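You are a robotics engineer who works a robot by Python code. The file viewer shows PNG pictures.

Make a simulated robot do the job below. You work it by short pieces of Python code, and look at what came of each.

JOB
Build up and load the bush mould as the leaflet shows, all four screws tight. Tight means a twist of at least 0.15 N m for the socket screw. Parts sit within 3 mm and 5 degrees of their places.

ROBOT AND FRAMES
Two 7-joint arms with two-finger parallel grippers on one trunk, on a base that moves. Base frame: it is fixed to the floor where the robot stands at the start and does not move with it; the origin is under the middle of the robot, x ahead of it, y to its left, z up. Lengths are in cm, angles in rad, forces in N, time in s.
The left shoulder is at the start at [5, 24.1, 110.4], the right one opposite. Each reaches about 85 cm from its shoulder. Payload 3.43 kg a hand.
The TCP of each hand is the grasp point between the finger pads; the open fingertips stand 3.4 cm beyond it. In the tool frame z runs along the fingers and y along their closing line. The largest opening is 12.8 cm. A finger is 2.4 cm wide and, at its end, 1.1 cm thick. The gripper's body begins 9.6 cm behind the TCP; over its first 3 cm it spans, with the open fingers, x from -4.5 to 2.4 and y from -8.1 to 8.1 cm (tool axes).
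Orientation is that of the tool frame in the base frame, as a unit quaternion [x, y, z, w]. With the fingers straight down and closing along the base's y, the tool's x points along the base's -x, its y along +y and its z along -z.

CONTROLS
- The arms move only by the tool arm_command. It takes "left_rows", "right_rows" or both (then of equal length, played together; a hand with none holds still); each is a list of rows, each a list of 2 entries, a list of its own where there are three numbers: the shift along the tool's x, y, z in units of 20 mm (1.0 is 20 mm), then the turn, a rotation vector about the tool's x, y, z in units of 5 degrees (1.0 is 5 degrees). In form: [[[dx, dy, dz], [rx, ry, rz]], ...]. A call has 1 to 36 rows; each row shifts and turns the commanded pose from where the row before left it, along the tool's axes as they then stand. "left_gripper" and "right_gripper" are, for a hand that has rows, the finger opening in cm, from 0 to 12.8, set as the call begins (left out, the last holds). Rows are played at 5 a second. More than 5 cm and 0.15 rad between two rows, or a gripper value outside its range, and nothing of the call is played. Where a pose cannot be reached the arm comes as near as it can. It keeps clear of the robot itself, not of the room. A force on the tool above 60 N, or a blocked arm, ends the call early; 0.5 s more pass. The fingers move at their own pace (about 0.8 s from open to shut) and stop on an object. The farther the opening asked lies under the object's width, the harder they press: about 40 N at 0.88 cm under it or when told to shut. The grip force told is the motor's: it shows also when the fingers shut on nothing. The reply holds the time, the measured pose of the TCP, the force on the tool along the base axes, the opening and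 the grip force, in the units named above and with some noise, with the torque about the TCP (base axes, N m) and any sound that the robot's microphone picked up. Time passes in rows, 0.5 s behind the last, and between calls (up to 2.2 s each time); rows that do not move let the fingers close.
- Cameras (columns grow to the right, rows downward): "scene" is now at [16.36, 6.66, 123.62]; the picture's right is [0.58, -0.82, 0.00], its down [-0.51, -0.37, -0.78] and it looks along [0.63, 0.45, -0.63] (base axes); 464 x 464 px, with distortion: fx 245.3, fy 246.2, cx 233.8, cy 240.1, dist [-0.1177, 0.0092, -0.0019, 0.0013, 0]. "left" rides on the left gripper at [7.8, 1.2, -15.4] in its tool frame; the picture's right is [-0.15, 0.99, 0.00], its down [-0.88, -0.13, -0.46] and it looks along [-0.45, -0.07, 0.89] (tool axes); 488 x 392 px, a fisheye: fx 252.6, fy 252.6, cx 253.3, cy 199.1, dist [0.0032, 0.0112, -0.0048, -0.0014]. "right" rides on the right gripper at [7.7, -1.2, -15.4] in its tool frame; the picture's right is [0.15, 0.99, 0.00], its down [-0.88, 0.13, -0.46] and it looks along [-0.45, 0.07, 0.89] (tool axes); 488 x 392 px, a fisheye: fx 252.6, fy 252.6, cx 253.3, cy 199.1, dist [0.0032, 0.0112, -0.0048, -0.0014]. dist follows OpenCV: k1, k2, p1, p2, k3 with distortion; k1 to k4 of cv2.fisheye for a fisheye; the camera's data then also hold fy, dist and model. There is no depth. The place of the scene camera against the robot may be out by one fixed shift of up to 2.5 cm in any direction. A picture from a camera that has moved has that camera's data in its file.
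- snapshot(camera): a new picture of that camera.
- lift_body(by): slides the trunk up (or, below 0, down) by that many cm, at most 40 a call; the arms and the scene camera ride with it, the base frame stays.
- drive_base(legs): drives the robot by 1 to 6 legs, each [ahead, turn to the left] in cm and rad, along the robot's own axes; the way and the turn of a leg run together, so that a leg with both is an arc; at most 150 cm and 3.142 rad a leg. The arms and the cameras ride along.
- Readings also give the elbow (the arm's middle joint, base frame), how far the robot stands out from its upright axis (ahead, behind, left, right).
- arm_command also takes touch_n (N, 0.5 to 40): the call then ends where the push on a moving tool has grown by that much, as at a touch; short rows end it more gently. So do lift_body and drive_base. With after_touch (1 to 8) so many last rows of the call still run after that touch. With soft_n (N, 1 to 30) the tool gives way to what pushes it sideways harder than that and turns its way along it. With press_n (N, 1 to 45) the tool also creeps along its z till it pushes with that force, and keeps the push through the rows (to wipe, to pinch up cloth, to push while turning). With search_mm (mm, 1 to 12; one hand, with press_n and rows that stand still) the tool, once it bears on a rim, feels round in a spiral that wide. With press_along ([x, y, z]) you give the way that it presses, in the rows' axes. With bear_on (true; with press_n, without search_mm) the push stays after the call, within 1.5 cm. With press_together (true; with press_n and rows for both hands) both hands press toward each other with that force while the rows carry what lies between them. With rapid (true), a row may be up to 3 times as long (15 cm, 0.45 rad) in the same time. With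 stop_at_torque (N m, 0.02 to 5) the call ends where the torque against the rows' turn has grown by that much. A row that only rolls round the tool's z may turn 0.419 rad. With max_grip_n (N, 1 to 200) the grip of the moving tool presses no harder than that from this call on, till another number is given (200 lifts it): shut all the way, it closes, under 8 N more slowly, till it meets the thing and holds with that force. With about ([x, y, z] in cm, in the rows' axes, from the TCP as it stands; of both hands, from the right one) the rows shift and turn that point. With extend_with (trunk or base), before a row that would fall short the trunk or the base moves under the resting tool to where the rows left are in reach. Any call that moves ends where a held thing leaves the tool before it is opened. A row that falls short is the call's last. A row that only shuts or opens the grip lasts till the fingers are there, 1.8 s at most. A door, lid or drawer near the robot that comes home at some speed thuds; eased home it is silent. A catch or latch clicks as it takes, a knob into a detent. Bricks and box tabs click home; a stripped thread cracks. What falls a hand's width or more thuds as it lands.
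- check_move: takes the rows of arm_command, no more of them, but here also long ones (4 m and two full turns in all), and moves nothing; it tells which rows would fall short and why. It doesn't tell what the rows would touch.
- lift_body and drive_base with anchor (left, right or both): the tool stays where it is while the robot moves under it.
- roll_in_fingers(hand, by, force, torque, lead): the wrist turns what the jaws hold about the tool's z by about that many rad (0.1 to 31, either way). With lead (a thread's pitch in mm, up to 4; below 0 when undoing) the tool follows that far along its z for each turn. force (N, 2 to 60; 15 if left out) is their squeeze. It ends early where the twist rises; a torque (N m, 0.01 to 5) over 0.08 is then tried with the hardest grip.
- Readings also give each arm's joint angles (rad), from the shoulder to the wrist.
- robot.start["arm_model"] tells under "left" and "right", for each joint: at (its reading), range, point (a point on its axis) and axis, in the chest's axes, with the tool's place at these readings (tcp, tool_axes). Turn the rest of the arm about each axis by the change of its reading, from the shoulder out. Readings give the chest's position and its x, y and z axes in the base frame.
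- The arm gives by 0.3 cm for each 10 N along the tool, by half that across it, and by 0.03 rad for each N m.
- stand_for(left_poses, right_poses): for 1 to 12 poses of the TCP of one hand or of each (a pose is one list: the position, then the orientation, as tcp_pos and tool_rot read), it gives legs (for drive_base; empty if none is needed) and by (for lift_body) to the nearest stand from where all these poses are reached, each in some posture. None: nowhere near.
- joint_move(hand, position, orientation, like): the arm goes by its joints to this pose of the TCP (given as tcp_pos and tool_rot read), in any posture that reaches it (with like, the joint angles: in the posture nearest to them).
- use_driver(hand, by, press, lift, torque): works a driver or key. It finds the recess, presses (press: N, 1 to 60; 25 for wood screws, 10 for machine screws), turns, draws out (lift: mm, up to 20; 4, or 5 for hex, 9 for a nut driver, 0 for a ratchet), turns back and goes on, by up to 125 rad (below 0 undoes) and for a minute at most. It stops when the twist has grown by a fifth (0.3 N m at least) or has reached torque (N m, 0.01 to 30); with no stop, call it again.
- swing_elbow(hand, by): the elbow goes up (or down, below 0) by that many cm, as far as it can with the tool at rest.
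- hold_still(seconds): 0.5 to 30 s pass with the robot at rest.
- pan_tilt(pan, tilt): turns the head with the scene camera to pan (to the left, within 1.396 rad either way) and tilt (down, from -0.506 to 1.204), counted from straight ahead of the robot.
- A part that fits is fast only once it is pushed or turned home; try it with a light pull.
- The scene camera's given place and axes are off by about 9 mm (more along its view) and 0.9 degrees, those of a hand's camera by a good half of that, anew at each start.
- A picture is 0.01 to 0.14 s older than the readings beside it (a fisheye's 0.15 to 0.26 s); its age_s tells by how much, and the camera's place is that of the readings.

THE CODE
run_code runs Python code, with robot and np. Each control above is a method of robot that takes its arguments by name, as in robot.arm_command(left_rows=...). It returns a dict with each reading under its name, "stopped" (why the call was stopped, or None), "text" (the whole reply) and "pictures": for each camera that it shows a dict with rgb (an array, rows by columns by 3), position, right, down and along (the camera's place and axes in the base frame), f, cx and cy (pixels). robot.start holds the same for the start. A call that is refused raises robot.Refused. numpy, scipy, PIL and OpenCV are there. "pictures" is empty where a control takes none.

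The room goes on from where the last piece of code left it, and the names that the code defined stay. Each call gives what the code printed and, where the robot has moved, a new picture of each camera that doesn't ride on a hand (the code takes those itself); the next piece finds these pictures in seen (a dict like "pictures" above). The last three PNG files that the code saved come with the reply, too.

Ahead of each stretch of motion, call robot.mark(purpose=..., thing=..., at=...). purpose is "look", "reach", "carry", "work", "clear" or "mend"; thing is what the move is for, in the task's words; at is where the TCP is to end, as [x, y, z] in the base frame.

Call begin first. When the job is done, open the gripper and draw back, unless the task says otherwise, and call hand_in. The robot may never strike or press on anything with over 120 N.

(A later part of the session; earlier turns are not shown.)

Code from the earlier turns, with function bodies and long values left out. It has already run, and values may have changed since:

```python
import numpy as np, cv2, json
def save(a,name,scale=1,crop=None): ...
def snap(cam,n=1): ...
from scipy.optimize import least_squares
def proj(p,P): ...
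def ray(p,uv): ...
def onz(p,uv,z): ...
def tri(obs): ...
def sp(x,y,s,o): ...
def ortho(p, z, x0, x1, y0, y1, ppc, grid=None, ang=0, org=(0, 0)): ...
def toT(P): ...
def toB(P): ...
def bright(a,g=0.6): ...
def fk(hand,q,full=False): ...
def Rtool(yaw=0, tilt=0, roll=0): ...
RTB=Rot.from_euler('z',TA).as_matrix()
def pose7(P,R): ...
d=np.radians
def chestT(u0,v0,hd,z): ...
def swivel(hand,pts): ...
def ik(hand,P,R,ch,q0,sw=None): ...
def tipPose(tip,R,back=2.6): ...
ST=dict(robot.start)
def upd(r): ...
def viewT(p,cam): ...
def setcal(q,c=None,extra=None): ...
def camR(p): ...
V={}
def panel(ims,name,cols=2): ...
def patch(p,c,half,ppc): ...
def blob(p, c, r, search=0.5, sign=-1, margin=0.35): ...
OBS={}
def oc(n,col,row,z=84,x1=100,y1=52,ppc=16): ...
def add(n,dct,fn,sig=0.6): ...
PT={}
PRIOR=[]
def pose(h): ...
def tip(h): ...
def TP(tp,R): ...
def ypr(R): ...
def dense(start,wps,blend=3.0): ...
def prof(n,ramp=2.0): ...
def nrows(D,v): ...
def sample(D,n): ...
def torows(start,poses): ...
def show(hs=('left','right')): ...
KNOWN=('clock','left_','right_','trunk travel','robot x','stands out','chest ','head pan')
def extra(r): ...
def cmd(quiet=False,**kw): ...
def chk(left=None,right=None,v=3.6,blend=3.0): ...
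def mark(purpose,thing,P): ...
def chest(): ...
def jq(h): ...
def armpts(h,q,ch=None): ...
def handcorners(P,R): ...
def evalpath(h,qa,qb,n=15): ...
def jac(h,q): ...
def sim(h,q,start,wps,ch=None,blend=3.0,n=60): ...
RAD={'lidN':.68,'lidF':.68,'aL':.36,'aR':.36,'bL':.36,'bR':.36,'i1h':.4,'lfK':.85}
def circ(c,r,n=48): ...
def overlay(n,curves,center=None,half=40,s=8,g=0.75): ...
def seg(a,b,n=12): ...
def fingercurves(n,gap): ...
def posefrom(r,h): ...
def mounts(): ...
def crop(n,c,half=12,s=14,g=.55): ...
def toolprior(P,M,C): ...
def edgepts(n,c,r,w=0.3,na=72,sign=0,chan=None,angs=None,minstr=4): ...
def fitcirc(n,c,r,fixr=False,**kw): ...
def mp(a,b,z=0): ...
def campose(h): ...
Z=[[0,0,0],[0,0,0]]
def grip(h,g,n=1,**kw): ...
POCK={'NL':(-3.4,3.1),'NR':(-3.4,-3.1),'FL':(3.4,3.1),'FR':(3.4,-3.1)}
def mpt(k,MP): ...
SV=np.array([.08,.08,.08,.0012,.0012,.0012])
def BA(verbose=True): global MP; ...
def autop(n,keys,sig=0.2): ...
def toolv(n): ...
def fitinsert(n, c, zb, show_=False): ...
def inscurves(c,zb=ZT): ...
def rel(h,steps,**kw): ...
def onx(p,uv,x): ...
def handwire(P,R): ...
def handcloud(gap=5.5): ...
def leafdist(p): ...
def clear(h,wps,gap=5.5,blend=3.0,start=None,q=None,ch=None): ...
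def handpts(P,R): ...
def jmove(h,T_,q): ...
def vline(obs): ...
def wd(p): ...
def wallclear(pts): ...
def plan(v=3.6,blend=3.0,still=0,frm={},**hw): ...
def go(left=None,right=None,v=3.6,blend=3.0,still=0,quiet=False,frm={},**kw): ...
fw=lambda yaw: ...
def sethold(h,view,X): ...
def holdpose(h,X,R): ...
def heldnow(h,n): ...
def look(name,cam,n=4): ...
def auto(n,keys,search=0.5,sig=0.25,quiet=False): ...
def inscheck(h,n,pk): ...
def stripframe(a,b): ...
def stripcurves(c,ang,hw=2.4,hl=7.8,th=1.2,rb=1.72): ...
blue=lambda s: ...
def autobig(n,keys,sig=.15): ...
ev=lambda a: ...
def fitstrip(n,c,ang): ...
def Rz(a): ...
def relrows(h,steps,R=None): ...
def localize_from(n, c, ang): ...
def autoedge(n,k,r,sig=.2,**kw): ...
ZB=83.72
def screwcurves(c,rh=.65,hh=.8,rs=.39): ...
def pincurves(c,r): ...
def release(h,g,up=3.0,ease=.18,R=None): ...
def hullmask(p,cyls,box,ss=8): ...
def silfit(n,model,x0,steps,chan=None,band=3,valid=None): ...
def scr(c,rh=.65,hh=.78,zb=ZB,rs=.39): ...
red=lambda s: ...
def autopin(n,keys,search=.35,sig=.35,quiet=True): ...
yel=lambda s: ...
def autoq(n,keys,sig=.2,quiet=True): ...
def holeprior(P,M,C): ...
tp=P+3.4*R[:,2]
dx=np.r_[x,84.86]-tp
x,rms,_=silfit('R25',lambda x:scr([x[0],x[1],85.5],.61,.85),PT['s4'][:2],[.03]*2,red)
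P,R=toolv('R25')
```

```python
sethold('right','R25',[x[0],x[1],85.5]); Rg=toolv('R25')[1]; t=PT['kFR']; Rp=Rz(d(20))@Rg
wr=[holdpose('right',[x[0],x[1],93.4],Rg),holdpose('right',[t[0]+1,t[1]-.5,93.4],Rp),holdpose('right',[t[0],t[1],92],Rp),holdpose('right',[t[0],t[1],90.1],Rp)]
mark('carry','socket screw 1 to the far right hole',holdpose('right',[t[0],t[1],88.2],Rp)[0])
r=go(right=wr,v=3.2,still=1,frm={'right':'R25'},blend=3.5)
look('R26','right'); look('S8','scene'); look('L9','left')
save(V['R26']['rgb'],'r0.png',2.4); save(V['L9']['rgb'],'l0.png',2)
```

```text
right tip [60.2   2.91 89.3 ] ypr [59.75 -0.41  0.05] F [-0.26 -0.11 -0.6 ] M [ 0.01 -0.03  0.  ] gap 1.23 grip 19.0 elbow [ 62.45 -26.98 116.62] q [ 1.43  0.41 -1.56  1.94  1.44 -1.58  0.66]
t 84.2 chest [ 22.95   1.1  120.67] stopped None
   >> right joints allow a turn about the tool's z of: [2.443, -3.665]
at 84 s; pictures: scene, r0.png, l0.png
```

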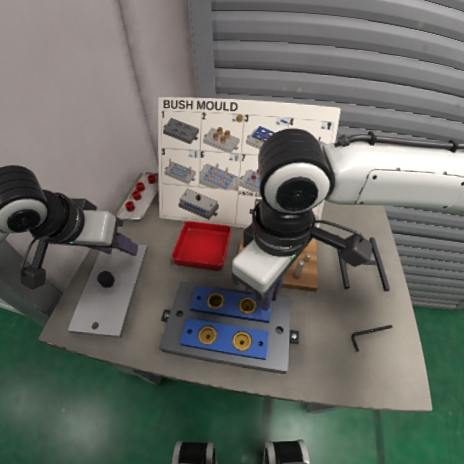

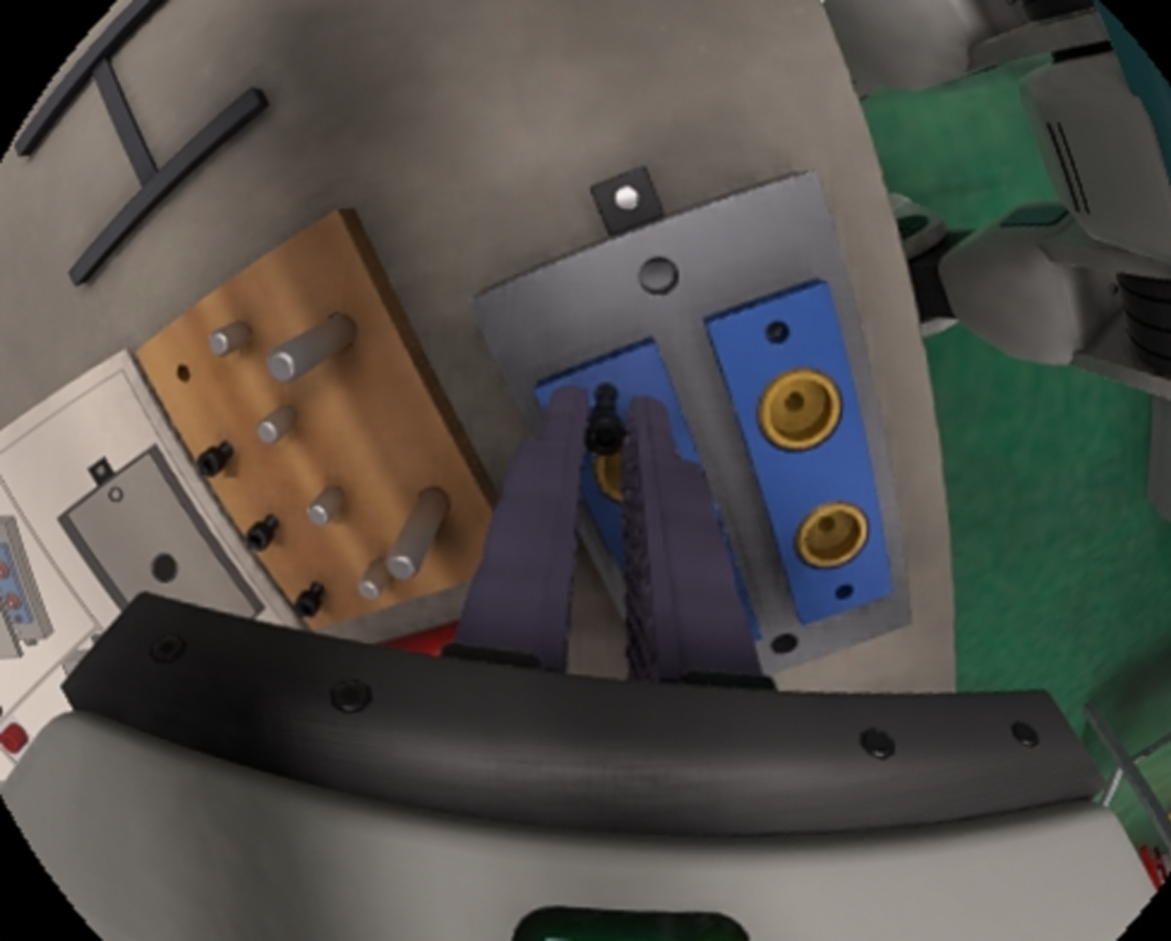

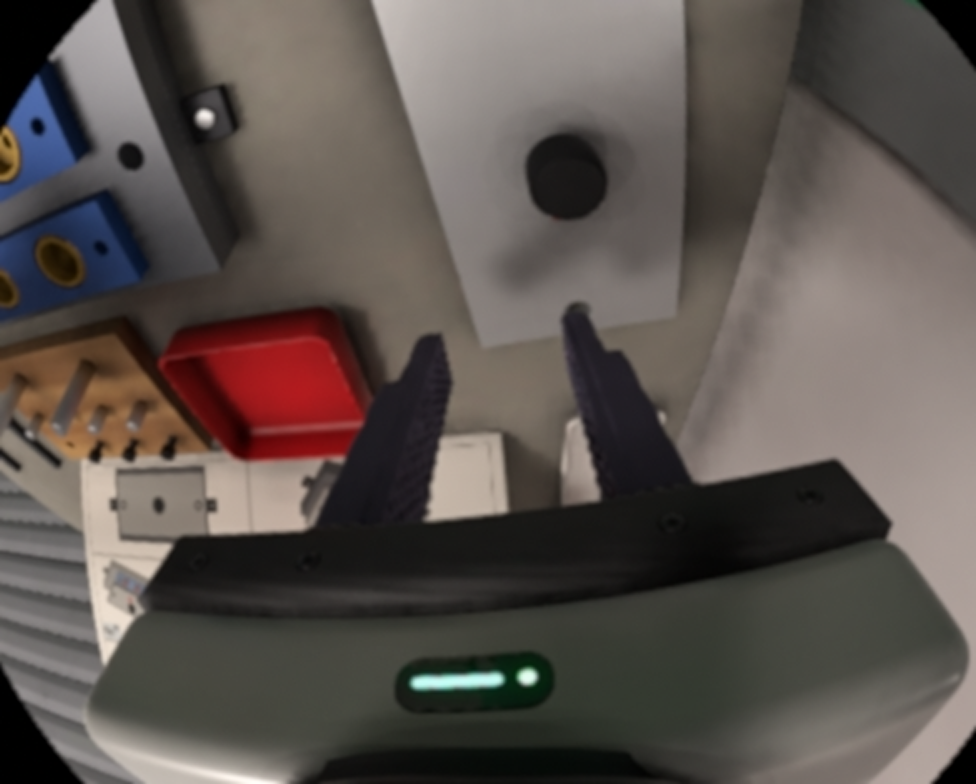

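```python
def handmask(n,gap):
    T=V['RT' if V[n]['cam']=='right' else 'LT']; H,W=V[n]['rgb'].shape[:2]; m=np.zeros((H,W),np.uint8)
    for s in (1,-1):
        for (z0,z1,t) in ((3.5,0,1.25),(0.9,-9.8,2.0)):
            c=np.array([[x,s*y,z] for x in (-1.3,1.3) for y in (gap/2-.05,gap/2+t) for z in np.linspace(z0,z1,6)])
            cv2.fillConvexPoly(m,cv2.convexHull(proj(T,c).astype(np.int32)),1)
    e=proj(T,np.concatenate([seg([2.45,-12,-9.9],[2.45,12,-9.9],60)])); poly=np.concatenate([e,[[W+200,H+200],[-200,H+200]]])
    cv2.fillPoly(m,[poly.astype(np.int32)],1)
    Y,X=np.indices(m.shape); m[np.hypot(X-T['cx'],Y-T['cy'])>272]=1
    return m
def visible(n,c,r,m):
    uv=proj(V[n],circ(c,r,16)); H,W=m.shape
    if (uv<3).any() or (uv[:,0]>W-4).any() or (uv[:,1]>H-4).any(): return False
    return not m[uv[:,1].round().astype(int),uv[:,0].round().astype(int)].any()
GONE=set()
def solveview(n):
    ks=[k for (nn,k) in OBS if nn==n and k in PT]
    if not ks: return
    X=np.array([PT[k] for k in ks]); U=np.array([OBS[n,k][0] for k in ks]); sg=np.array([OBS[n,k][1] for k in ks])[:,None]
    f=lambda e:np.r_[((proj(setcal(V[n],None,e),X)-U)/sg).ravel(),e/SV]
    s=least_squares(f,V[n].get('extra',np.zeros(6)),loss='soft_l1',f_scale=2,x_scale=SV); V[n]['extra']=s.x; setcal(V[n])
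    return dict(zip(ks,proj(V[n],X)-U))
import io,contextlib
def locate(n,skip=(),verbose=True):
    h=V[n]['cam']; m=handmask(n,V[n].setdefault('gap',ST[h+'_finger_gap'])) if h!='scene' else np.zeros(V[n]['rgb'].shape[:2],np.uint8)
    ok=lambda k,r:k not in GONE and k not in skip and visible(n,PT[k],r,m)
    for rnd,srch in enumerate((.5,.22)):
        for k in [k for k in OBS if k[0]==n]: del OBS[k]
        with contextlib.redirect_stdout(io.StringIO()):
            auto(n,[k for k in ['k'+p for p in POCK]+['lidN','lidF'] if ok(k,RAD[k]+.25)],search=srch)
            for k in ('gL','gR'):
                if ok(k,.95): autoedge(n,k,.71,sign=1,w=.4 if rnd==0 else .22)
            autoq(n,[p for p in POCK if ok('q'+p,1.8)])
            autopin(n,[k for k in ('c1','c2','c3','c4','g1','g2') if ok(k,.7)],search=srch,sig=.45)
        e=solveview(n)
    if e:
        for k,v in list(e.items()):
            if np.linalg.norm(v)>4*OBS[n,k][1]: del OBS[n,k]
        e=solveview(n)
    if verbose:
        s=''
        if h!='scene': P,R=toolv(n); s='tip %s ypr %s'%(P+3.4*R[:,2],ypr(R))
        print(n,'marks',list(e) if e else None,'rms %.2f'%(np.sqrt(np.mean(np.square(list(e.values())))) if e else -1),'extra',V[n].get('extra',np.zeros(6))[:3],s)
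locate('R26')
X=heldnow('right','R26'); print(X,PT['kFR'])
def held_scr(c,L): return [circ(c,.62,24),circ(np.array(c)-[0,0,.8],.62,24),circ(np.array(c)-[0,0,.8+L],.39,20)]
panel([overlay('R26',held_scr(X,L)+[circ(PT['kFR'],.44,20)],half=24,s=14,g=.4) for L in (1.8,2.3)],'a.png')
```

```text
R26 marks ['kNL', 'kNR', 'gR', 'qNL', 'qNR', 'c3', 'c4', 'g1', 'g2'] rms 0.20 extra [ 0.05 -0.06  0.07] tip [60.32  2.93 89.29] ypr [59.74 -0.32  0.04]
[60.39  3.02 90.  ] [60.32  2.84 86.35]
at 84 s; pictures: a.png
```

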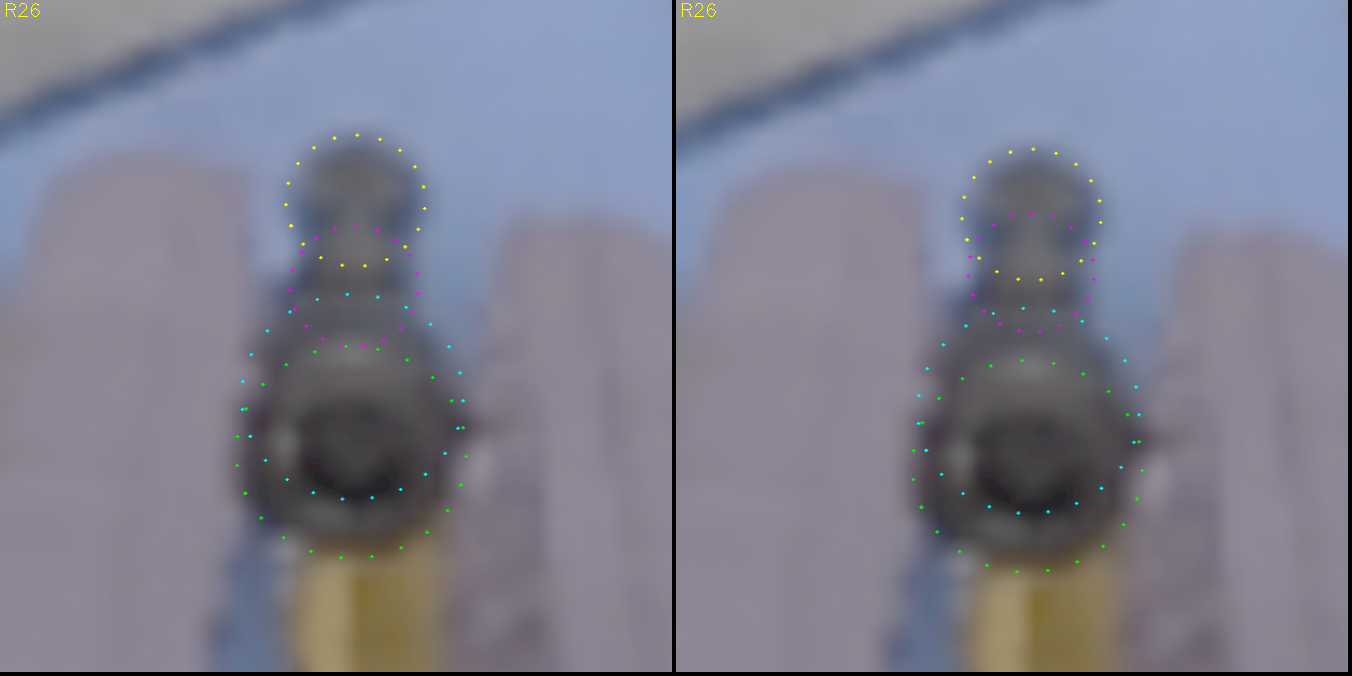

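```python
dx=PT['kFR']-X; z0=tip('right')[2]
r=rel('right',[[dx[0]*.6,dx[1]*.6,-.1],[dx[0]*.4,dx[1]*.4,-.15]]+[[0,0,-.22]]*11,touch_n=4)
print('sunk',z0-tip('right')[2])
look('R27','right'); locate('R27'); X=heldnow('right','R27'); print(X,PT['kFR'])
panel([overlay('R27',held_scr(X,2.1)[:2]+[circ(PT['kFR'],.44,20)],half=24,s=14,g=.4),overlay('R27',[circ(PT['kFR'],.44,1)],center=X-[0,0,.8],half=24,s=14,g=.4)],'a.png')
```

```text
right tip [60.26  2.67 86.97] ypr [59.67 -0.24 -0.1 ] F [-1.15  0.36  0.3 ] M [0.05 0.01 0.  ] gap 1.23 grip 19.3 elbow [ 62.4  -27.39 115.13] q [ 1.39  0.41 -1.59  1.93  1.38 -1.55  0.66]
t 87.6 chest [ 22.95   1.11 120.67] stopped stopped in row 13 (right hand): the force on the tool changed by as much as was asked; the commanded pose now lies on the row's line, as far along as the tool got
   >> right joints allow a turn about the tool's z of: [2.443, -3.665] | stopped in row 13 (right hand): the force on the tool changed by as much as was asked; the commanded pose now lies on the row's line, as far along as the tool got
sunk 2.330054324006724
R27 marks ['kNL', 'gR', 'qNL', 'qNR', 'c2', 'c3', 'c4', 'g2'] rms 0.11 extra [ 0.06 -0.05  0.01] tip [60.23  2.77 86.81] ypr [59.74 -0.22  0.13]
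[60.3   2.86 87.52] [60.32  2.84 86.35]
at 88 s; pictures: scene, a.png
```

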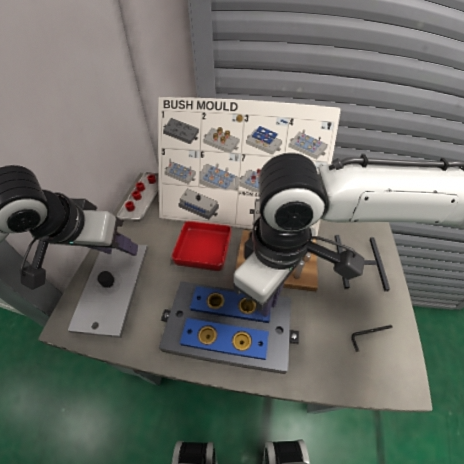

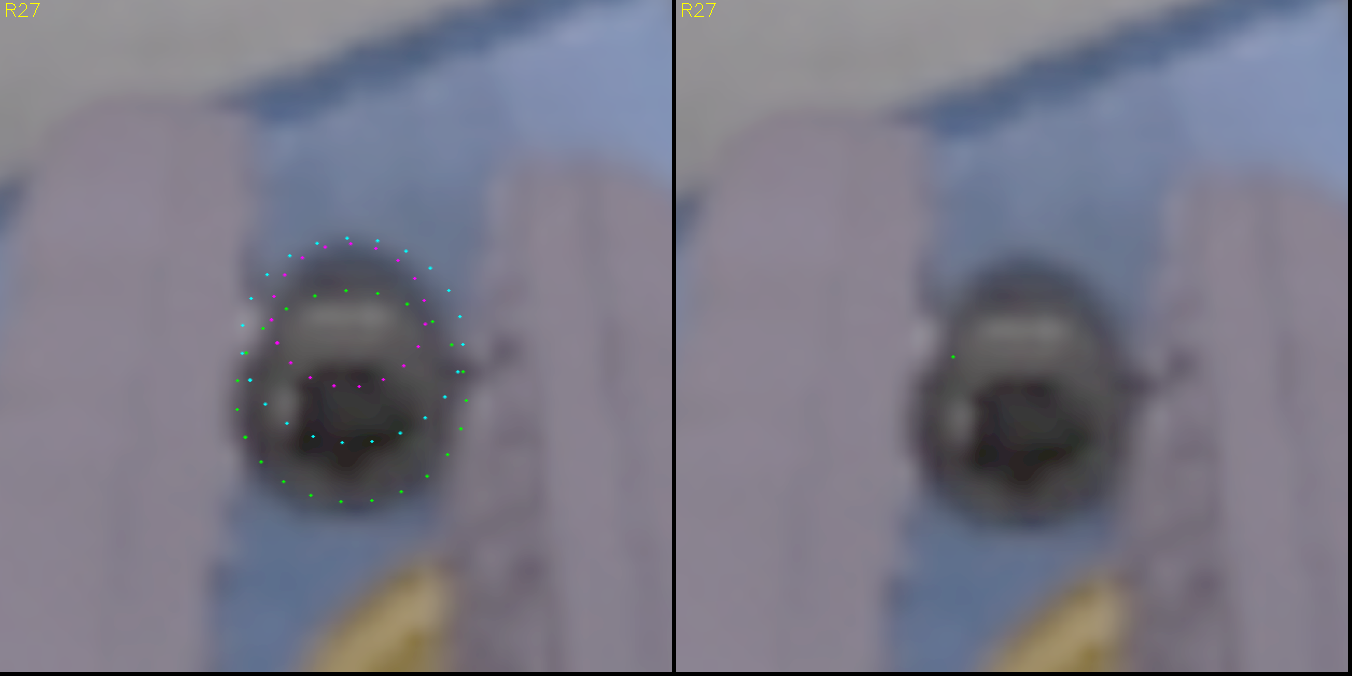

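```python
P,R=toolv('R27'); tp=P+3.4*R[:,2]; dx=PT['kFR']-tp; print(dx)
mark('work','socket screw 1',[PT['kFR'][0],PT['kFR'][1],89.9])
r=rel('right',[[0,0,0],[0,0,0],[dx[0],dx[1],.08]],right_gripper=2.05)
def roll(h,by,**kw):
    r=upd(robot.roll_in_fingers(hand=h,by=by,**kw)); show(h); extra(r); print({k:v for k,v in r.items() if not k.startswith(KNOWN+('text','pictures'))}); return r
r=roll('right',12.6,force=15,torque=0.25,lead=1.25)
look('R28','right'); locate('R28')
def screwtop(n,k,z0):
    c=PT[k]; return silfit(n,lambda x:scr([c[0]+x[1]*fw(ypr(toolv(n)[1])[0]+90)[0],c[1]+x[1]*fw(ypr(toolv(n)[1])[0]+90)[1],x[0]],.61,.8,c[2]-.01),[z0,0],[.05,.03],blue)
print(screwtop('R28','kFR',87.3))
panel([overlay('R28',held_scr(np.r_[PT['kFR'][:2],87.3],1)[:2]+[circ(PT['kFR'],.44,20)],half=30,s=12,g=.4),V['R28']['rgb']],'a.png')
```

```text
[ 0.09  0.08 -0.47]
right tip [60.43  2.7  86.86] ypr [59.75 -0.24 -0.1 ] F [ 0.39  0.17 -0.6 ] M [-0.03  0.    0.  ] gap 2.02 grip 0.1 elbow [ 62.08 -26.85 115.42] q [ 1.39  0.41 -1.59  1.93  1.38 -1.55  0.65]
t 88.7 chest [ 22.95   1.11 120.67] stopped None
   >> right joints allow a turn about the tool's z of: [2.443, -3.665]
right tip [60.38  2.91 86.76] ypr [57.55  0.07  0.09] F [ 0.13 -0.48 -0.4 ] M [ 0.02 -0.01  0.02] gap 2.12 grip 0.1 elbow [ 59.7  -26.41 106.99] q [ 1.08  0.37 -1.27  1.93  1.18 -1.82  0.61]
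t 134.7 chest [ 22.93   1.04 120.55] stopped None
   >> fingers rolled: 12.601 | strokes: 6
{'stopped': None, 'fingers rolled': 12.601, 'strokes': 6}
R28 marks ['kNL', 'kNR', 'gR', 'qNL', 'qNR', 'c2', 'c3', 'c4', 'g2'] rms 0.20 extra [0.04 0.01 0.03] tip [60.34  2.94 86.63] ypr [57.55  0.18  0.3 ]
(array([87.5, -0. ]), 5.8, array([57., 19.]))
at 135 s; pictures: scene, a.png
```

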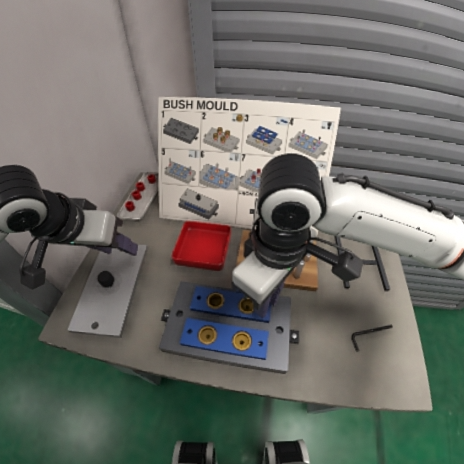

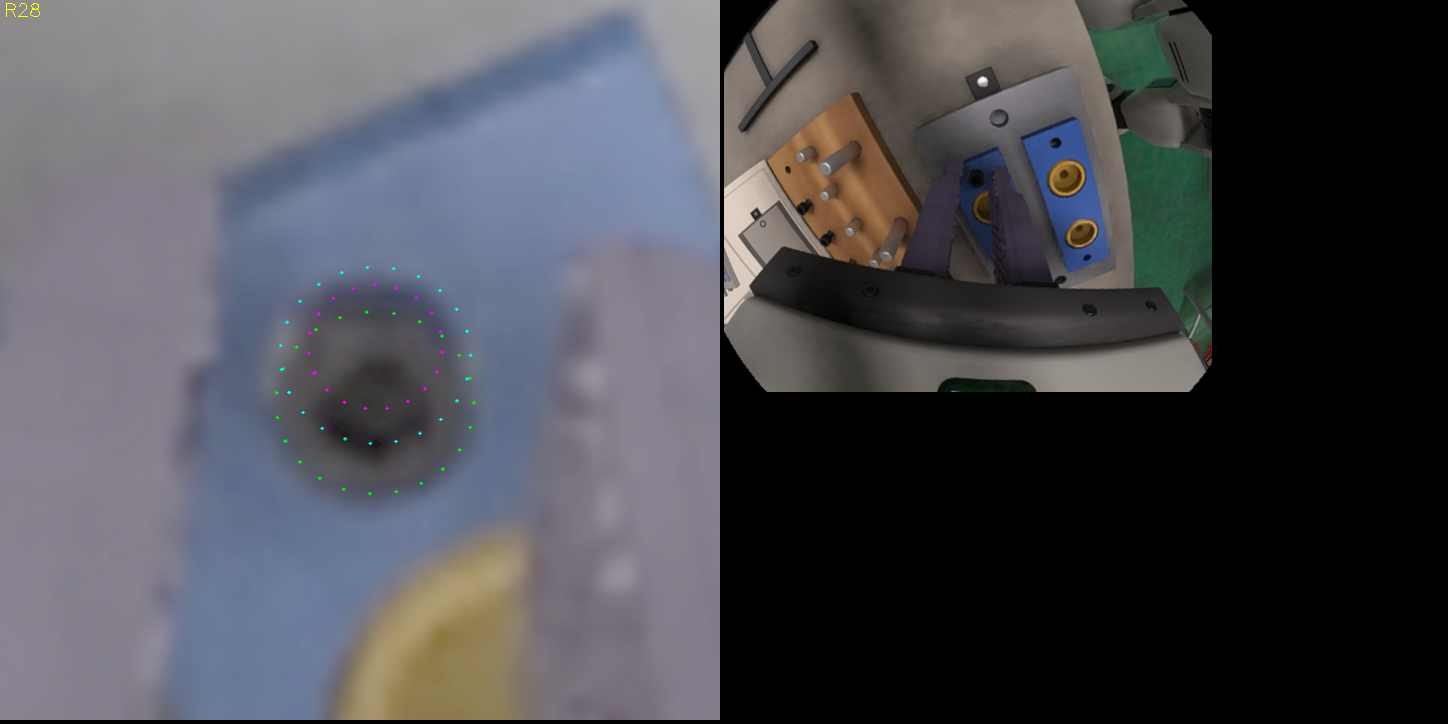

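```python
def headz(n,k,z0=87.4):
    # far edge of the head's top, along the view, with the axis held on the thread's
    c=PT[k]; q=V[n]; a0=np.arctan2(*(q['position'][:2]-c[:2])[::-1]); out=[]
    for z in (z0,):
        e=edgepts(n,[c[0],c[1],z],.62,w=.3,sign=1,chan=lambda s:s.max(2),angs=a0+np.pi+np.linspace(-.6,.6,15),minstr=2)
        far=np.median(np.hypot(e[:,0]-c[0],e[:,1]-c[1]))-.62
        e=edgepts(n,[c[0],c[1],z-.8],.62,w=.3,sign=1,chan=blue,angs=a0+np.linspace(-.6,.6,15),minstr=2)
        near=.62-np.median(np.hypot(e[:,0]-c[0],e[:,1]-c[1]))
    tn=np.linalg.norm(q['position'][:2]-c[:2])/(q['position'][2]-z0)
    return np.round([z0+far/tn,z0+near/tn],2)
print(headz('R27','kFR'),headz('R28','kFR'))
look('S9','scene',8); locate('S9',skip=('qFR','kFR','qFL','kFL','g2','c3','c4','c2','gR'))
panel([overlay('S9',held_scr(np.r_[PT['kFR'][:2],87.4],1)[:2],half=20,s=16,g=.5)],'a.png',1)
```

```text
[87.79 87.6 ] [87.49 87.47]
S9 marks ['kNL', 'lidN', 'gL', 'qNL', 'qNR'] rms 0.07 extra [ 0.  0. -0.]
at 135 s; pictures: a.png
```

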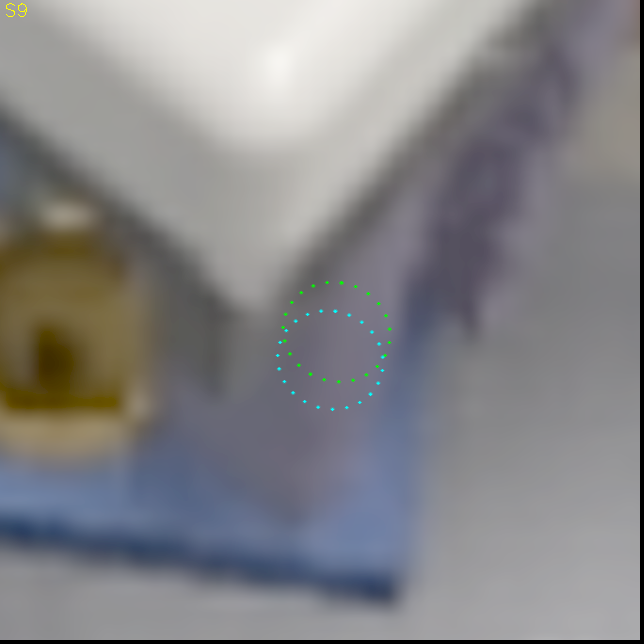

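```python
r=rel('right',[[-.02,-.08,.2]],quiet=True)
r=roll('right',25,force=15,torque=0.25,lead=1.25)
look('R29','right'); locate('R29'); print(headz('R29','kFR',87.2))
panel([overlay('R29',held_scr(np.r_[PT['kFR'][:2],87.15],1)[:2]+[circ(PT['kFR'],.44,20)],half=30,s=12,g=.4),V['R29']['rgb']],'a.png')
print(r['text'])
```

```text
>> right joints allow a turn about the tool's z of: [2.443, -3.665]
right tip [60.47  2.86 86.65] ypr [-64.26  -0.55   0.16] F [-0.28  0.11 -0.4 ] M [0.02 0.06 0.01] gap 2.01 grip 0.2 elbow [ 56.27 -24.9  101.45] q [ 0.85  0.29 -1.03  1.93  0.97 -2.01  2.6 ]
t 204.6 chest [ 23.02   1.06 120.68] stopped None
   >> fingers rolled: 20.944 | strokes: 8
{'stopped': None, 'fingers rolled': 20.944, 'strokes': 8}
R29 marks ['kNR', 'kFL', 'qNR', 'qFL', 'qFR', 'c1', 'c2', 'g1'] rms 0.36 extra [-0.04  0.2  -0.03] tip [60.47  2.69 86.53] ypr [-64.15  -0.62  -0.08]
[87.25 87.18]
clock: 204.6
left_tcp_pos: [48.04, 55.98, 92.38]
left_tool_rot: [-0.228, 0.949, 0.049, 0.212]
left_force: [0.3, -0.5, 0.6]
left_mean force: [-0.1, 0.03, -0.19]
left_ft_torque: [-0.03, 0.01, 0.05]
left_finger_gap: 4.77
left_finger_force: 0.0
left_joint angles: [0.806, 0.983, -0.908, 2.112, 0.894, -1.468, 0.852]
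left_elbow: [10.97, 61.53, 108.5]
right_tcp_pos: [54.99, 25.33, 90.05]
right_tool_rot: [0.36, 0.933, 0.003, -0.004]
right_force: [-0.3, 0.0, -0.4]
right_mean force: [-0.11, -0.13, 0.16]
right_ft_torque: [0.0, 0.06, 0.01]
right_finger_gap: 2.01
right_finger_force: 0.2
right_joint angles: [0.853, 0.286, -1.03, 1.927, 0.972, -2.011, 2.604]
right_elbow: [61.5, -1.95, 101.45]
trunk travel left (down, up): [-37.8, 2.3]
robot x, y, heading: [21.1, 10.02, 0.556]
stands out: [50.5, 28.0, 56.2, 37.6]
chest position: [20.94, 9.63, 120.68]
chest axes: [[0.8467, 0.5321, 0.0], [-0.5321, 0.8467, 0.0], [0.0, 0.0, 1.0]]
head pan, tilt: [0.0, 0.901]
fingers rolled: 20.944
strokes: 8
at 205 s; pictures: scene, a.png
```

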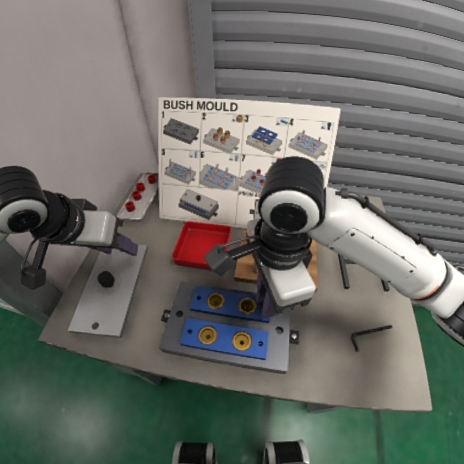

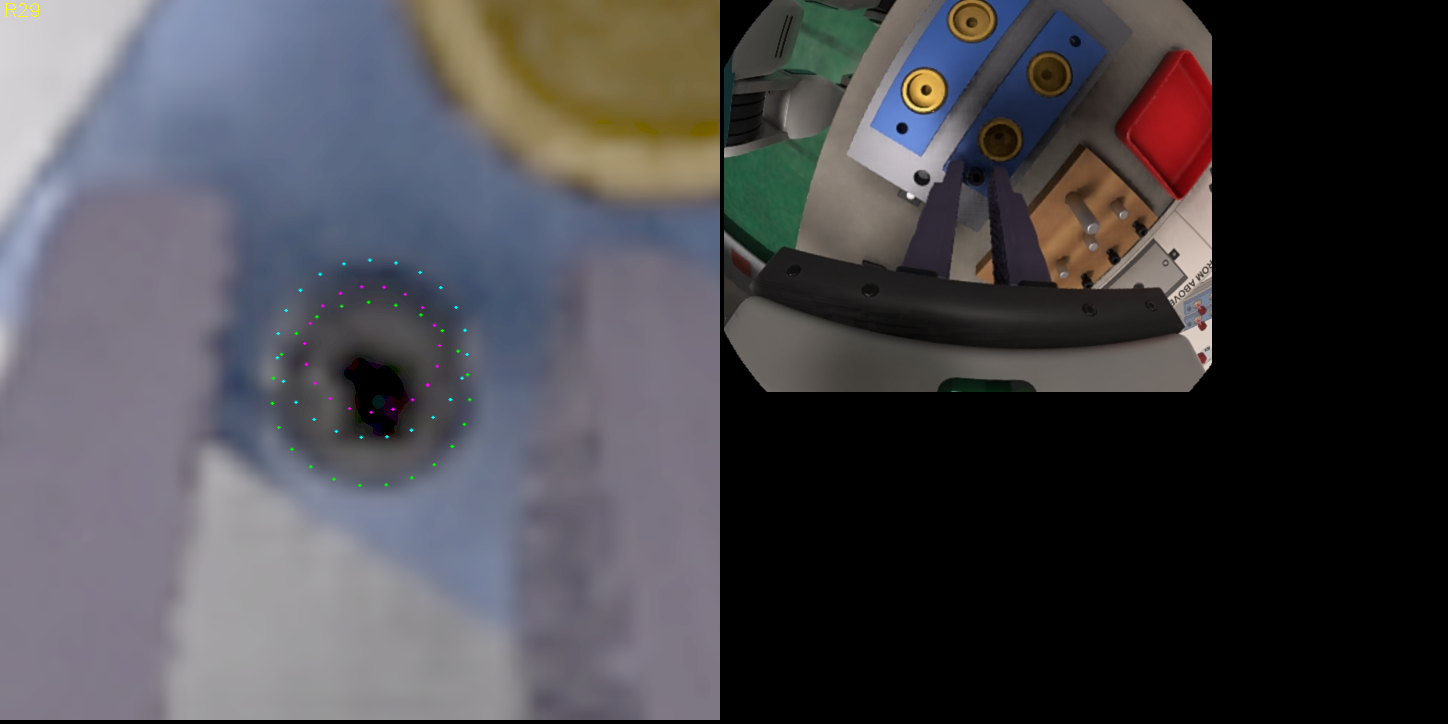

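```python
look('S10','scene',8); locate('S10',skip=('qFR','kFR','g2','c3','c4','c2','gR'))
c=PT['kFR']
panel([overlay('S10',held_scr(np.r_[c[:2],87.15],1)[:2],half=20,s=16,g=.5),overlay('S10',[circ(c,.1,1)],half=20,s=16,g=.5)],'a.png',2)
```

```text
S10 marks ['kNL', 'kNR', 'kFL', 'lidN', 'gL', 'qNL', 'qNR', 'qFL'] rms 0.09 extra [0.01 0.01 0.  ]
at 205 s; pictures: a.png
```

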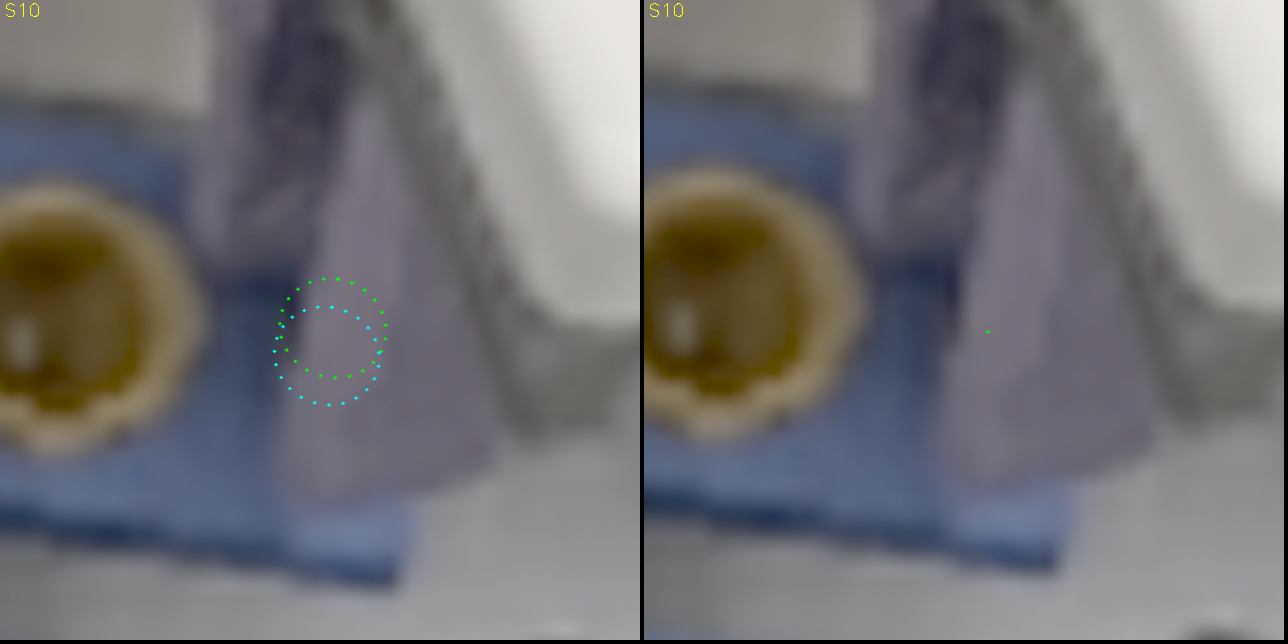

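```python
r=upd(robot.swing_elbow(hand='right',by=13)); show('right'); extra(r)
def rollrows(ang,step=0.4,lead=0.0):
    n=int(np.ceil(abs(ang)/step-1e-9)); a=ang/n
    return [[[0,0,float(lead*a/(2*np.pi)/20)],[0,0,float(a/np.radians(5))]]]*n
look('R30','right'); locate('R30')
P,R=toolv('R30'); yw=ypr(R)[0]; tgt=TP([c[0],c[1],86.6],Rtool(d(yw),0))
rows=torows((P,R),[tgt])+rollrows(-d(80-yw))
r=cmd(right_rows=rows+[Z])
look('R31','right'); locate('R31'); print(headz('R31','kFR',87.2))
```

```text
right tip [60.51  2.89 86.64] ypr [-64.41  -0.49   0.3 ] F [0.04 0.09 0.1 ] M [ 0.03  0.02 -0.02] gap 2.01 grip 0.1 elbow [ 62.03 -27.54 114.15] q [ 1.35  0.42 -1.57  1.93  1.35 -1.55  2.81]
t 205.9 chest [ 22.95   0.98 120.74] stopped None
R30 marks ['kNR', 'kFL', 'qNR', 'qFL', 'qFR', 'c1', 'c2', 'g1'] rms 0.36 extra [0.03 0.16 0.12] tip [60.49  2.67 86.47] ypr [-64.23  -0.45   0.11]
right tip [60.3   2.97 86.73] ypr [79.71  0.5   0.11] F [0.48 0.13 0.7 ] M [0.02 0.   0.  ] gap 2.01 grip 0.0 elbow [ 62.24 -27.1  117.77] q [ 1.47  0.41 -1.7   1.93  1.43 -1.44  0.32]
t 208.1 chest [ 22.96   0.9  120.87] stopped None
   >> right joints allow a turn about the tool's z of: [2.793, -3.316]
R31 marks ['kNR', 'gR', 'c2', 'c3', 'c4', 'g1', 'g2'] rms 0.14 extra [0.21 0.04 0.06] tip [60.21  3.06 86.59] ypr [79.84  0.59  0.14]
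[87.11 87.09]
at 208 s; pictures: scene
```

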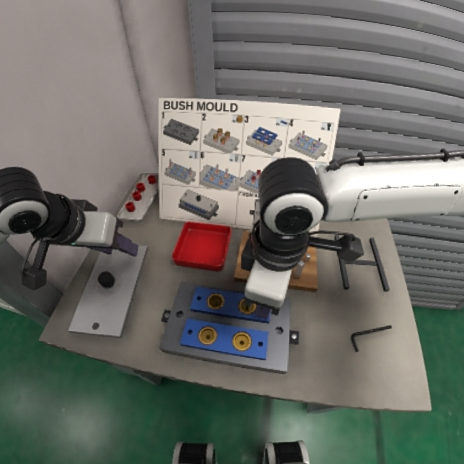

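```python
dd=BA(['R26','R27','R28','R29','R30','R31'])
print(PT['fm'],PT['h1'])
for n in ('R24','R25','R26','R27','R28','R29','R30','R31'):
    P,R=toolv(n); P2,R2_=V[n]['tool']; print(n,P+3.4*R[:,2],ypr(R),'read',P2+3.4*R2_[:,2],ypr(R2_),'diff in tool axes',R.T@(P+3.4*R[:,2]-P2-3.4*R2_[:,2]))
print(PT['kFR'],PT['sFR'],[headz(n,'kFR',87.2) for n in ('R29','R30','R31')])
D=[]
for n in V:
    if n[0]=='R' and n not in('RT','R10','R21') and 'extra' in V[n]:
        P,R=toolv(n); P2,R2_=V[n]['tool']; e=P+3.4*R[:,2]-P2-3.4*R2_[:,2]; D.append(np.r_[e,R.T@e])
print(np.mean(D,0),np.std(D,0))
```

```text
scene0 [-0.66 -0.12  1.84] [ 0.35 -0.18  0.72] sd [0.15 0.18 0.16] [0.12 0.11 0.1 ]
scene [-0.72 -0.31  1.96] [ 0.38 -0.17  0.76] sd [0.08 0.12 0.11] [0.11 0.08 0.07]
left [-0.    0.56 -0.71] [-0.06  0.04  0.23] sd [0.03 0.07 0.1 ] [0.09 0.07 0.06]
right [0.12 0.11 0.82] [-0.09 -0.19  0.05] sd [0.02 0.07 0.1 ] [0.07 0.05 0.05]
mould [56.979, 9.257, 85.176, -0.002, 3.394, 6.393, 9.579, 3.098] sd [0.03 0.03 0.12 0.   0.01 0.01 0.01 0.01]
R26 9 rms 0.08 extra [ 0.04 -0.05  0.06] [ 0.    0.04 -0.  ] {}
R27 8 rms 0.06 extra [ 0.04 -0.05 -0.01] [ 0.02 -0.01 -0.01] {}
R28 9 rms 0.07 extra [0.03 0.03 0.02] [-0.03 -0.01 -0.01] {}
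R29 8 rms 0.18 extra [-0.04  0.14 -0.04] [ 0.02 -0.09  0.  ] {}
R30 8 rms 0.17 extra [0.04 0.09 0.12] [-0.02 -0.05 -0.01] {}
R31 7 rms 0.07 extra [0.17 0.04 0.04] [-0.02  0.05  0.04] {}
[ 1.13 -2.94  3.35] [  2.29  -5.39 -10.77]
R24 [78.96 -5.52 86.25] [39.95 -0.16  0.02] read [78.94 -5.55 86.26] [39.79  0.    0.  ] diff in tool axes [-0.03  0.01  0.01]
R25 [78.78 -5.7  84.82] [39.92 -0.04  0.16] read [78.79 -5.76 84.9 ] [39.79 -0.04  0.16] diff in tool axes [-0.03  0.04  0.08]
R26 [60.33  2.92 89.3 ] [59.73 -0.34  0.03] read [60.2   2.91 89.3 ] [59.75 -0.41  0.05] diff in tool axes [-0.08 -0.11 -0.  ]
R27 [60.24  2.75 86.83] [59.74 -0.24  0.12] read [60.26  2.67 86.97] [59.67 -0.24 -0.1 ] diff in tool axes [-0.06  0.06  0.14]
R28 [60.35  2.94 86.65] [57.54  0.16  0.28] read [60.38  2.91 86.76] [57.55  0.07  0.09] diff in tool axes [-0.01  0.03  0.11]
R29 [60.48  2.75 86.5 ] [-64.13  -0.61   0.05] read [60.47  2.86 86.65] [-64.26  -0.55   0.16] diff in tool axes [-0.1  -0.03  0.15]
R30 [60.51  2.74 86.45] [-64.22  -0.43   0.21] read [60.51  2.89 86.64] [-64.41  -0.49   0.3 ] diff in tool axes [-0.13 -0.07  0.19]
R31 [60.25  3.06 86.61] [79.78  0.59  0.17] read [60.3   2.97 86.73] [79.71  0.5   0.11] diff in tool axes [-0.08  0.06  0.12]
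[60.34  2.87 86.36] [60.36  2.86 85.18] [array([87.25, 87.18]), array([87.26, 87.17]), array([87.15, 87.12])]
[ 0.    0.03 -0.06 -0.04  0.03  0.07] [0.06 0.07 0.1  0.06 0.06 0.1 ]
at 208 s; pictures: none, as the robot has not moved
```

```python
c=(PT['kFR']+PT['sFR'])/2; P,R=toolv('R31'); P2,R2_=pose('right'); Pm=(P+P2)/2
rows=torows((Pm,R),[TP([c[0],c[1],86.62],Rtool(d(79.75),d(.1)))])
r=cmd(right_rows=rows+[Z]*4,right_gripper=0,max_grip_n=200)
r=cmd(right_rows=rollrows(2.4,0.15,1.25),stop_at_torque=0.25)
print(r['text'])
```

```text
right tip [60.53  2.81 86.68] ypr [79.71 -0.32  0.03] F [0.34 0.3  0.1 ] M [ 0.01  0.07 -0.09] gap 1.08 grip 39.9 elbow [ 62.71 -26.41 117.83] q [ 1.47  0.4  -1.7   1.92  1.43 -1.45  0.32]
t 209.2 chest [ 22.97   0.91 120.87] stopped None
   >> right joints allow a turn about the tool's z of: [2.793, -3.316]
right tip [60.52  2.83 86.68] ypr [58.86 -0.31 -0.19] F [ 0.48  0.13 -0.2 ] M [-0.    0.04 -0.09] gap 1.04 grip 40.2 elbow [ 62.43 -26.78 116.66] q [ 1.45  0.4  -1.67  1.92  1.41 -1.48  0.68]
t 210.4 chest [ 22.96   0.91 120.87] stopped stopped in row 4 (right hand): the torque grew by the amount asked; the commanded pose is now the measured one
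   >> right joints allow a turn about the tool's z of: [2.443, -3.665] | stopped in row 4 (right hand): the torque grew by the amount asked; the commanded pose is now the measured one
clock: 210.4
left_tcp_pos: [48.04, 55.98, 92.38]
left_tool_rot: [-0.227, 0.949, 0.048, 0.211]
left_force: [0.4, 0.7, 0.3]
left_ft_torque: [0.01, 0.0, 0.0]
left_finger_gap: 4.77
left_finger_force: 0.1
left_joint angles: [0.803, 0.983, -0.909, 2.11, 0.892, -1.466, 0.852]
left_elbow: [10.7, 61.39, 109.12]
right_tcp_pos: [55.02, 25.37, 90.08]
right_tool_rot: [-0.649, 0.761, -0.003, -0.001]
right_force: [0.4, 0.3, -0.2]
right_ft_torque: [-0.02, 0.04, -0.09]
right_finger_gap: 1.04
right_finger_force: 40.2
right_joint angles: [1.445, 0.4, -1.669, 1.918, 1.412, -1.478, 0.681]
right_elbow: [67.92, -1.37, 116.66]
right joints allow a turn about the tool's z of: [2.443, -3.665]
trunk travel left (down, up): [-37.9, 2.2]
robot x, y, heading: [21.1, 10.02, 0.556]
stands out: [50.5, 28.0, 56.2, 39.9]
chest position: [20.94, 9.47, 120.87]
chest axes: [[0.8467, 0.5321, 0.0], [-0.5321, 0.8467, 0.0], [0.0, 0.0, 1.0]]
head pan, tilt: [0.0, 0.901]
stopped in row 4 (right hand): the torque grew by the amount asked; the commanded pose is now the measured one
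at 210 s; pictures: scene
```

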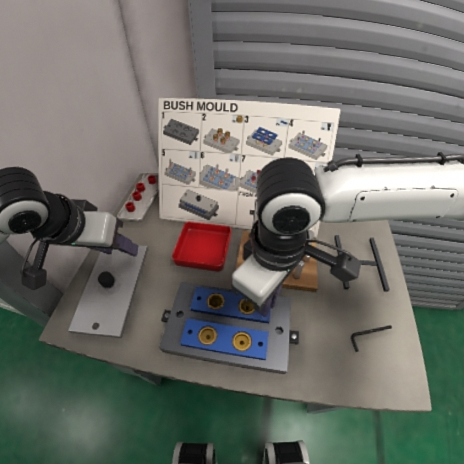

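```python
def tw(h): return float((RTB.T@np.array(ST[h+'_ft_torque']))[2])
r=cmd(right_rows=rollrows(0.03,0.01)+[Z]*2)
print(tw('right'))
```

```text
right tip [60.52  2.83 86.68] ypr [57.8  -0.25  0.06] F [-0.16  2.01  0.5 ] M [-0.02 -0.    0.12] gap 1.04 grip 40.4 elbow [ 62.48 -26.81 117.15] q [ 1.44  0.4  -1.67  1.92  1.41 -1.48  0.7 ]
t 211.5 chest [ 22.96   0.91 120.87] stopped None
   >> right joints allow a turn about the tool's z of: [2.269, -3.665]
0.12
at 212 s; pictures: scene
```

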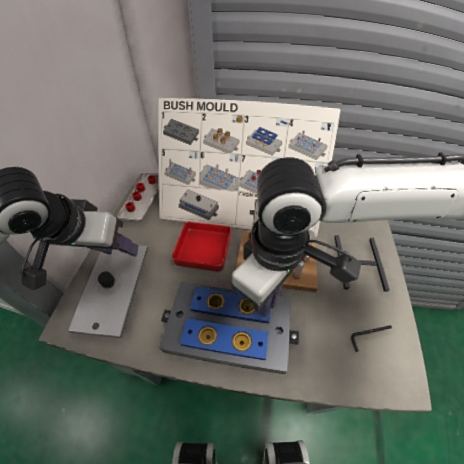

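```python
for i in range(3):
    r=cmd(right_rows=rollrows(0.03,0.015)+[Z]*2)
    if tw('right')>=0.24: break
print(r['text'])
```

```text
right tip [60.5   2.81 86.68] ypr [56.01 -0.31 -0.19] F [2.   3.07 0.8 ] M [ 0.1  -0.04  0.2 ] gap 1.05 grip 39.5 elbow [ 62.54 -26.86 116.76] q [ 1.44  0.4  -1.67  1.92  1.41 -1.48  0.73]
t 212.4 chest [ 22.98   0.94 120.87] stopped None
   >> right joints allow a turn about the tool's z of: [2.269, -3.665]
right tip [60.5   2.8  86.68] ypr [54.55 -0.16 -0.02] F [-0.97  2.66 -0.7 ] M [0.07 0.01 0.22] gap 1.05 grip 40.0 elbow [ 62.45 -26.77 116.71] q [ 1.44  0.41 -1.66  1.92  1.41 -1.48  0.75]
t 213.3 chest [ 22.96   0.93 120.87] stopped None
   >> right joints allow a turn about the tool's z of: [2.269, -3.665]
right tip [60.5   2.81 86.68] ypr [52.83 -0.14 -0.18] F [0.17 0.15 1.2 ] M [0.1  0.01 0.2 ] gap 1.06 grip 39.9 elbow [ 62.52 -26.74 116.76] q [ 1.44  0.4  -1.66  1.92  1.41 -1.49  0.78]
t 214.2 chest [ 22.97   0.91 120.87] stopped None
   >> right joints allow a turn about the tool's z of: [2.269, -3.665]
clock: 214.2
left_tcp_pos: [48.05, 55.98, 92.38]
left_tool_rot: [-0.228, 0.949, 0.048, 0.211]
left_force: [0.2, 0.1, 0.4]
left_mean force: [0.16, 0.14, 0.18]
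left_ft_torque: [0.01, -0.02, 0.0]
left_finger_gap: 4.77
left_finger_force: 0.0
left_joint angles: [0.803, 0.983, -0.909, 2.11, 0.892, -1.466, 0.852]
left_elbow: [10.7, 61.39, 109.12]
right_tcp_pos: [55.01, 25.34, 90.08]
right_tool_rot: [-0.608, 0.794, -0.002, 0.0]
right_force: [0.1, 0.2, 1.2]
right_mean force: [-0.26, -0.01, 0.53]
right_ft_torque: [0.09, 0.05, 0.2]
right_finger_gap: 1.06
right_finger_force: 39.9
right_joint angles: [1.438, 0.401, -1.662, 1.918, 1.408, -1.485, 0.784]
right_elbow: [67.99, -1.3, 116.76]
right joints allow a turn about the tool's z of: [2.269, -3.665]
trunk travel left (down, up): [-37.9, 2.2]
robot x, y, heading: [21.1, 10.02, 0.556]
stands out: [50.5, 28.0, 56.2, 39.9]
chest position: [20.95, 9.47, 120.87]
chest axes: [[0.8467, 0.5321, 0.0], [-0.5321, 0.8467, 0.0], [0.0, 0.0, 1.0]]
head pan, tilt: [0.0, 0.901]
at 214 s; pictures: scene
```

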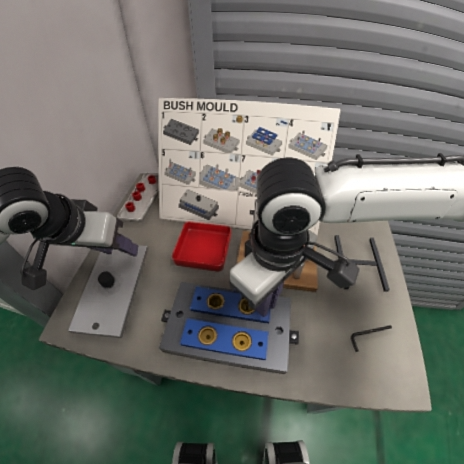

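```python
look('R32','right')
r=cmd(right_rows=rollrows(0.35,0.07)+[Z]*2,stop_at_torque=0.15)
look('R33','right'); locate('R32'); locate('R33')
panel([overlay(n,[circ(c,.1,1)],center=c+[0,0,1.3],half=16,s=20,g=.4) for n in ('R31','R32','R33')],'a.png',3)
```

```text
right tip [60.51  2.84 86.69] ypr [32.35 -0.21 -0.15] F [-0.23  2.36 -0.1 ] M [0.19 0.04 0.09] gap 1.19 grip 39.8 elbow [ 62.72 -27.23 116.47] q [ 1.42  0.41 -1.65  1.92  1.39 -1.49  1.14]
t 216.2 chest [ 22.79   1.08 121.02] stopped None
   >> right joints allow a turn about the tool's z of: [1.92, -4.014]
R32 marks ['kNL', 'gL', 'gR', 'qNL', 'qNR', 'c2', 'c3', 'c4', 'g2'] rms 0.09 extra [ 0.03 -0.04  0.13] tip [60.33  2.89 86.5 ] ypr [53.03 -0.17 -0.08]
R33 marks ['kNL', 'kNR', 'kFL', 'lidN', 'gL', 'gR', 'qNL', 'qNR', 'c3', 'g2'] rms 0.13 extra [-0.02  0.09  0.13] tip [60.39  2.91 86.53] ypr [32.45 -0.01  0.03]
at 216 s; pictures: scene, a.png
```

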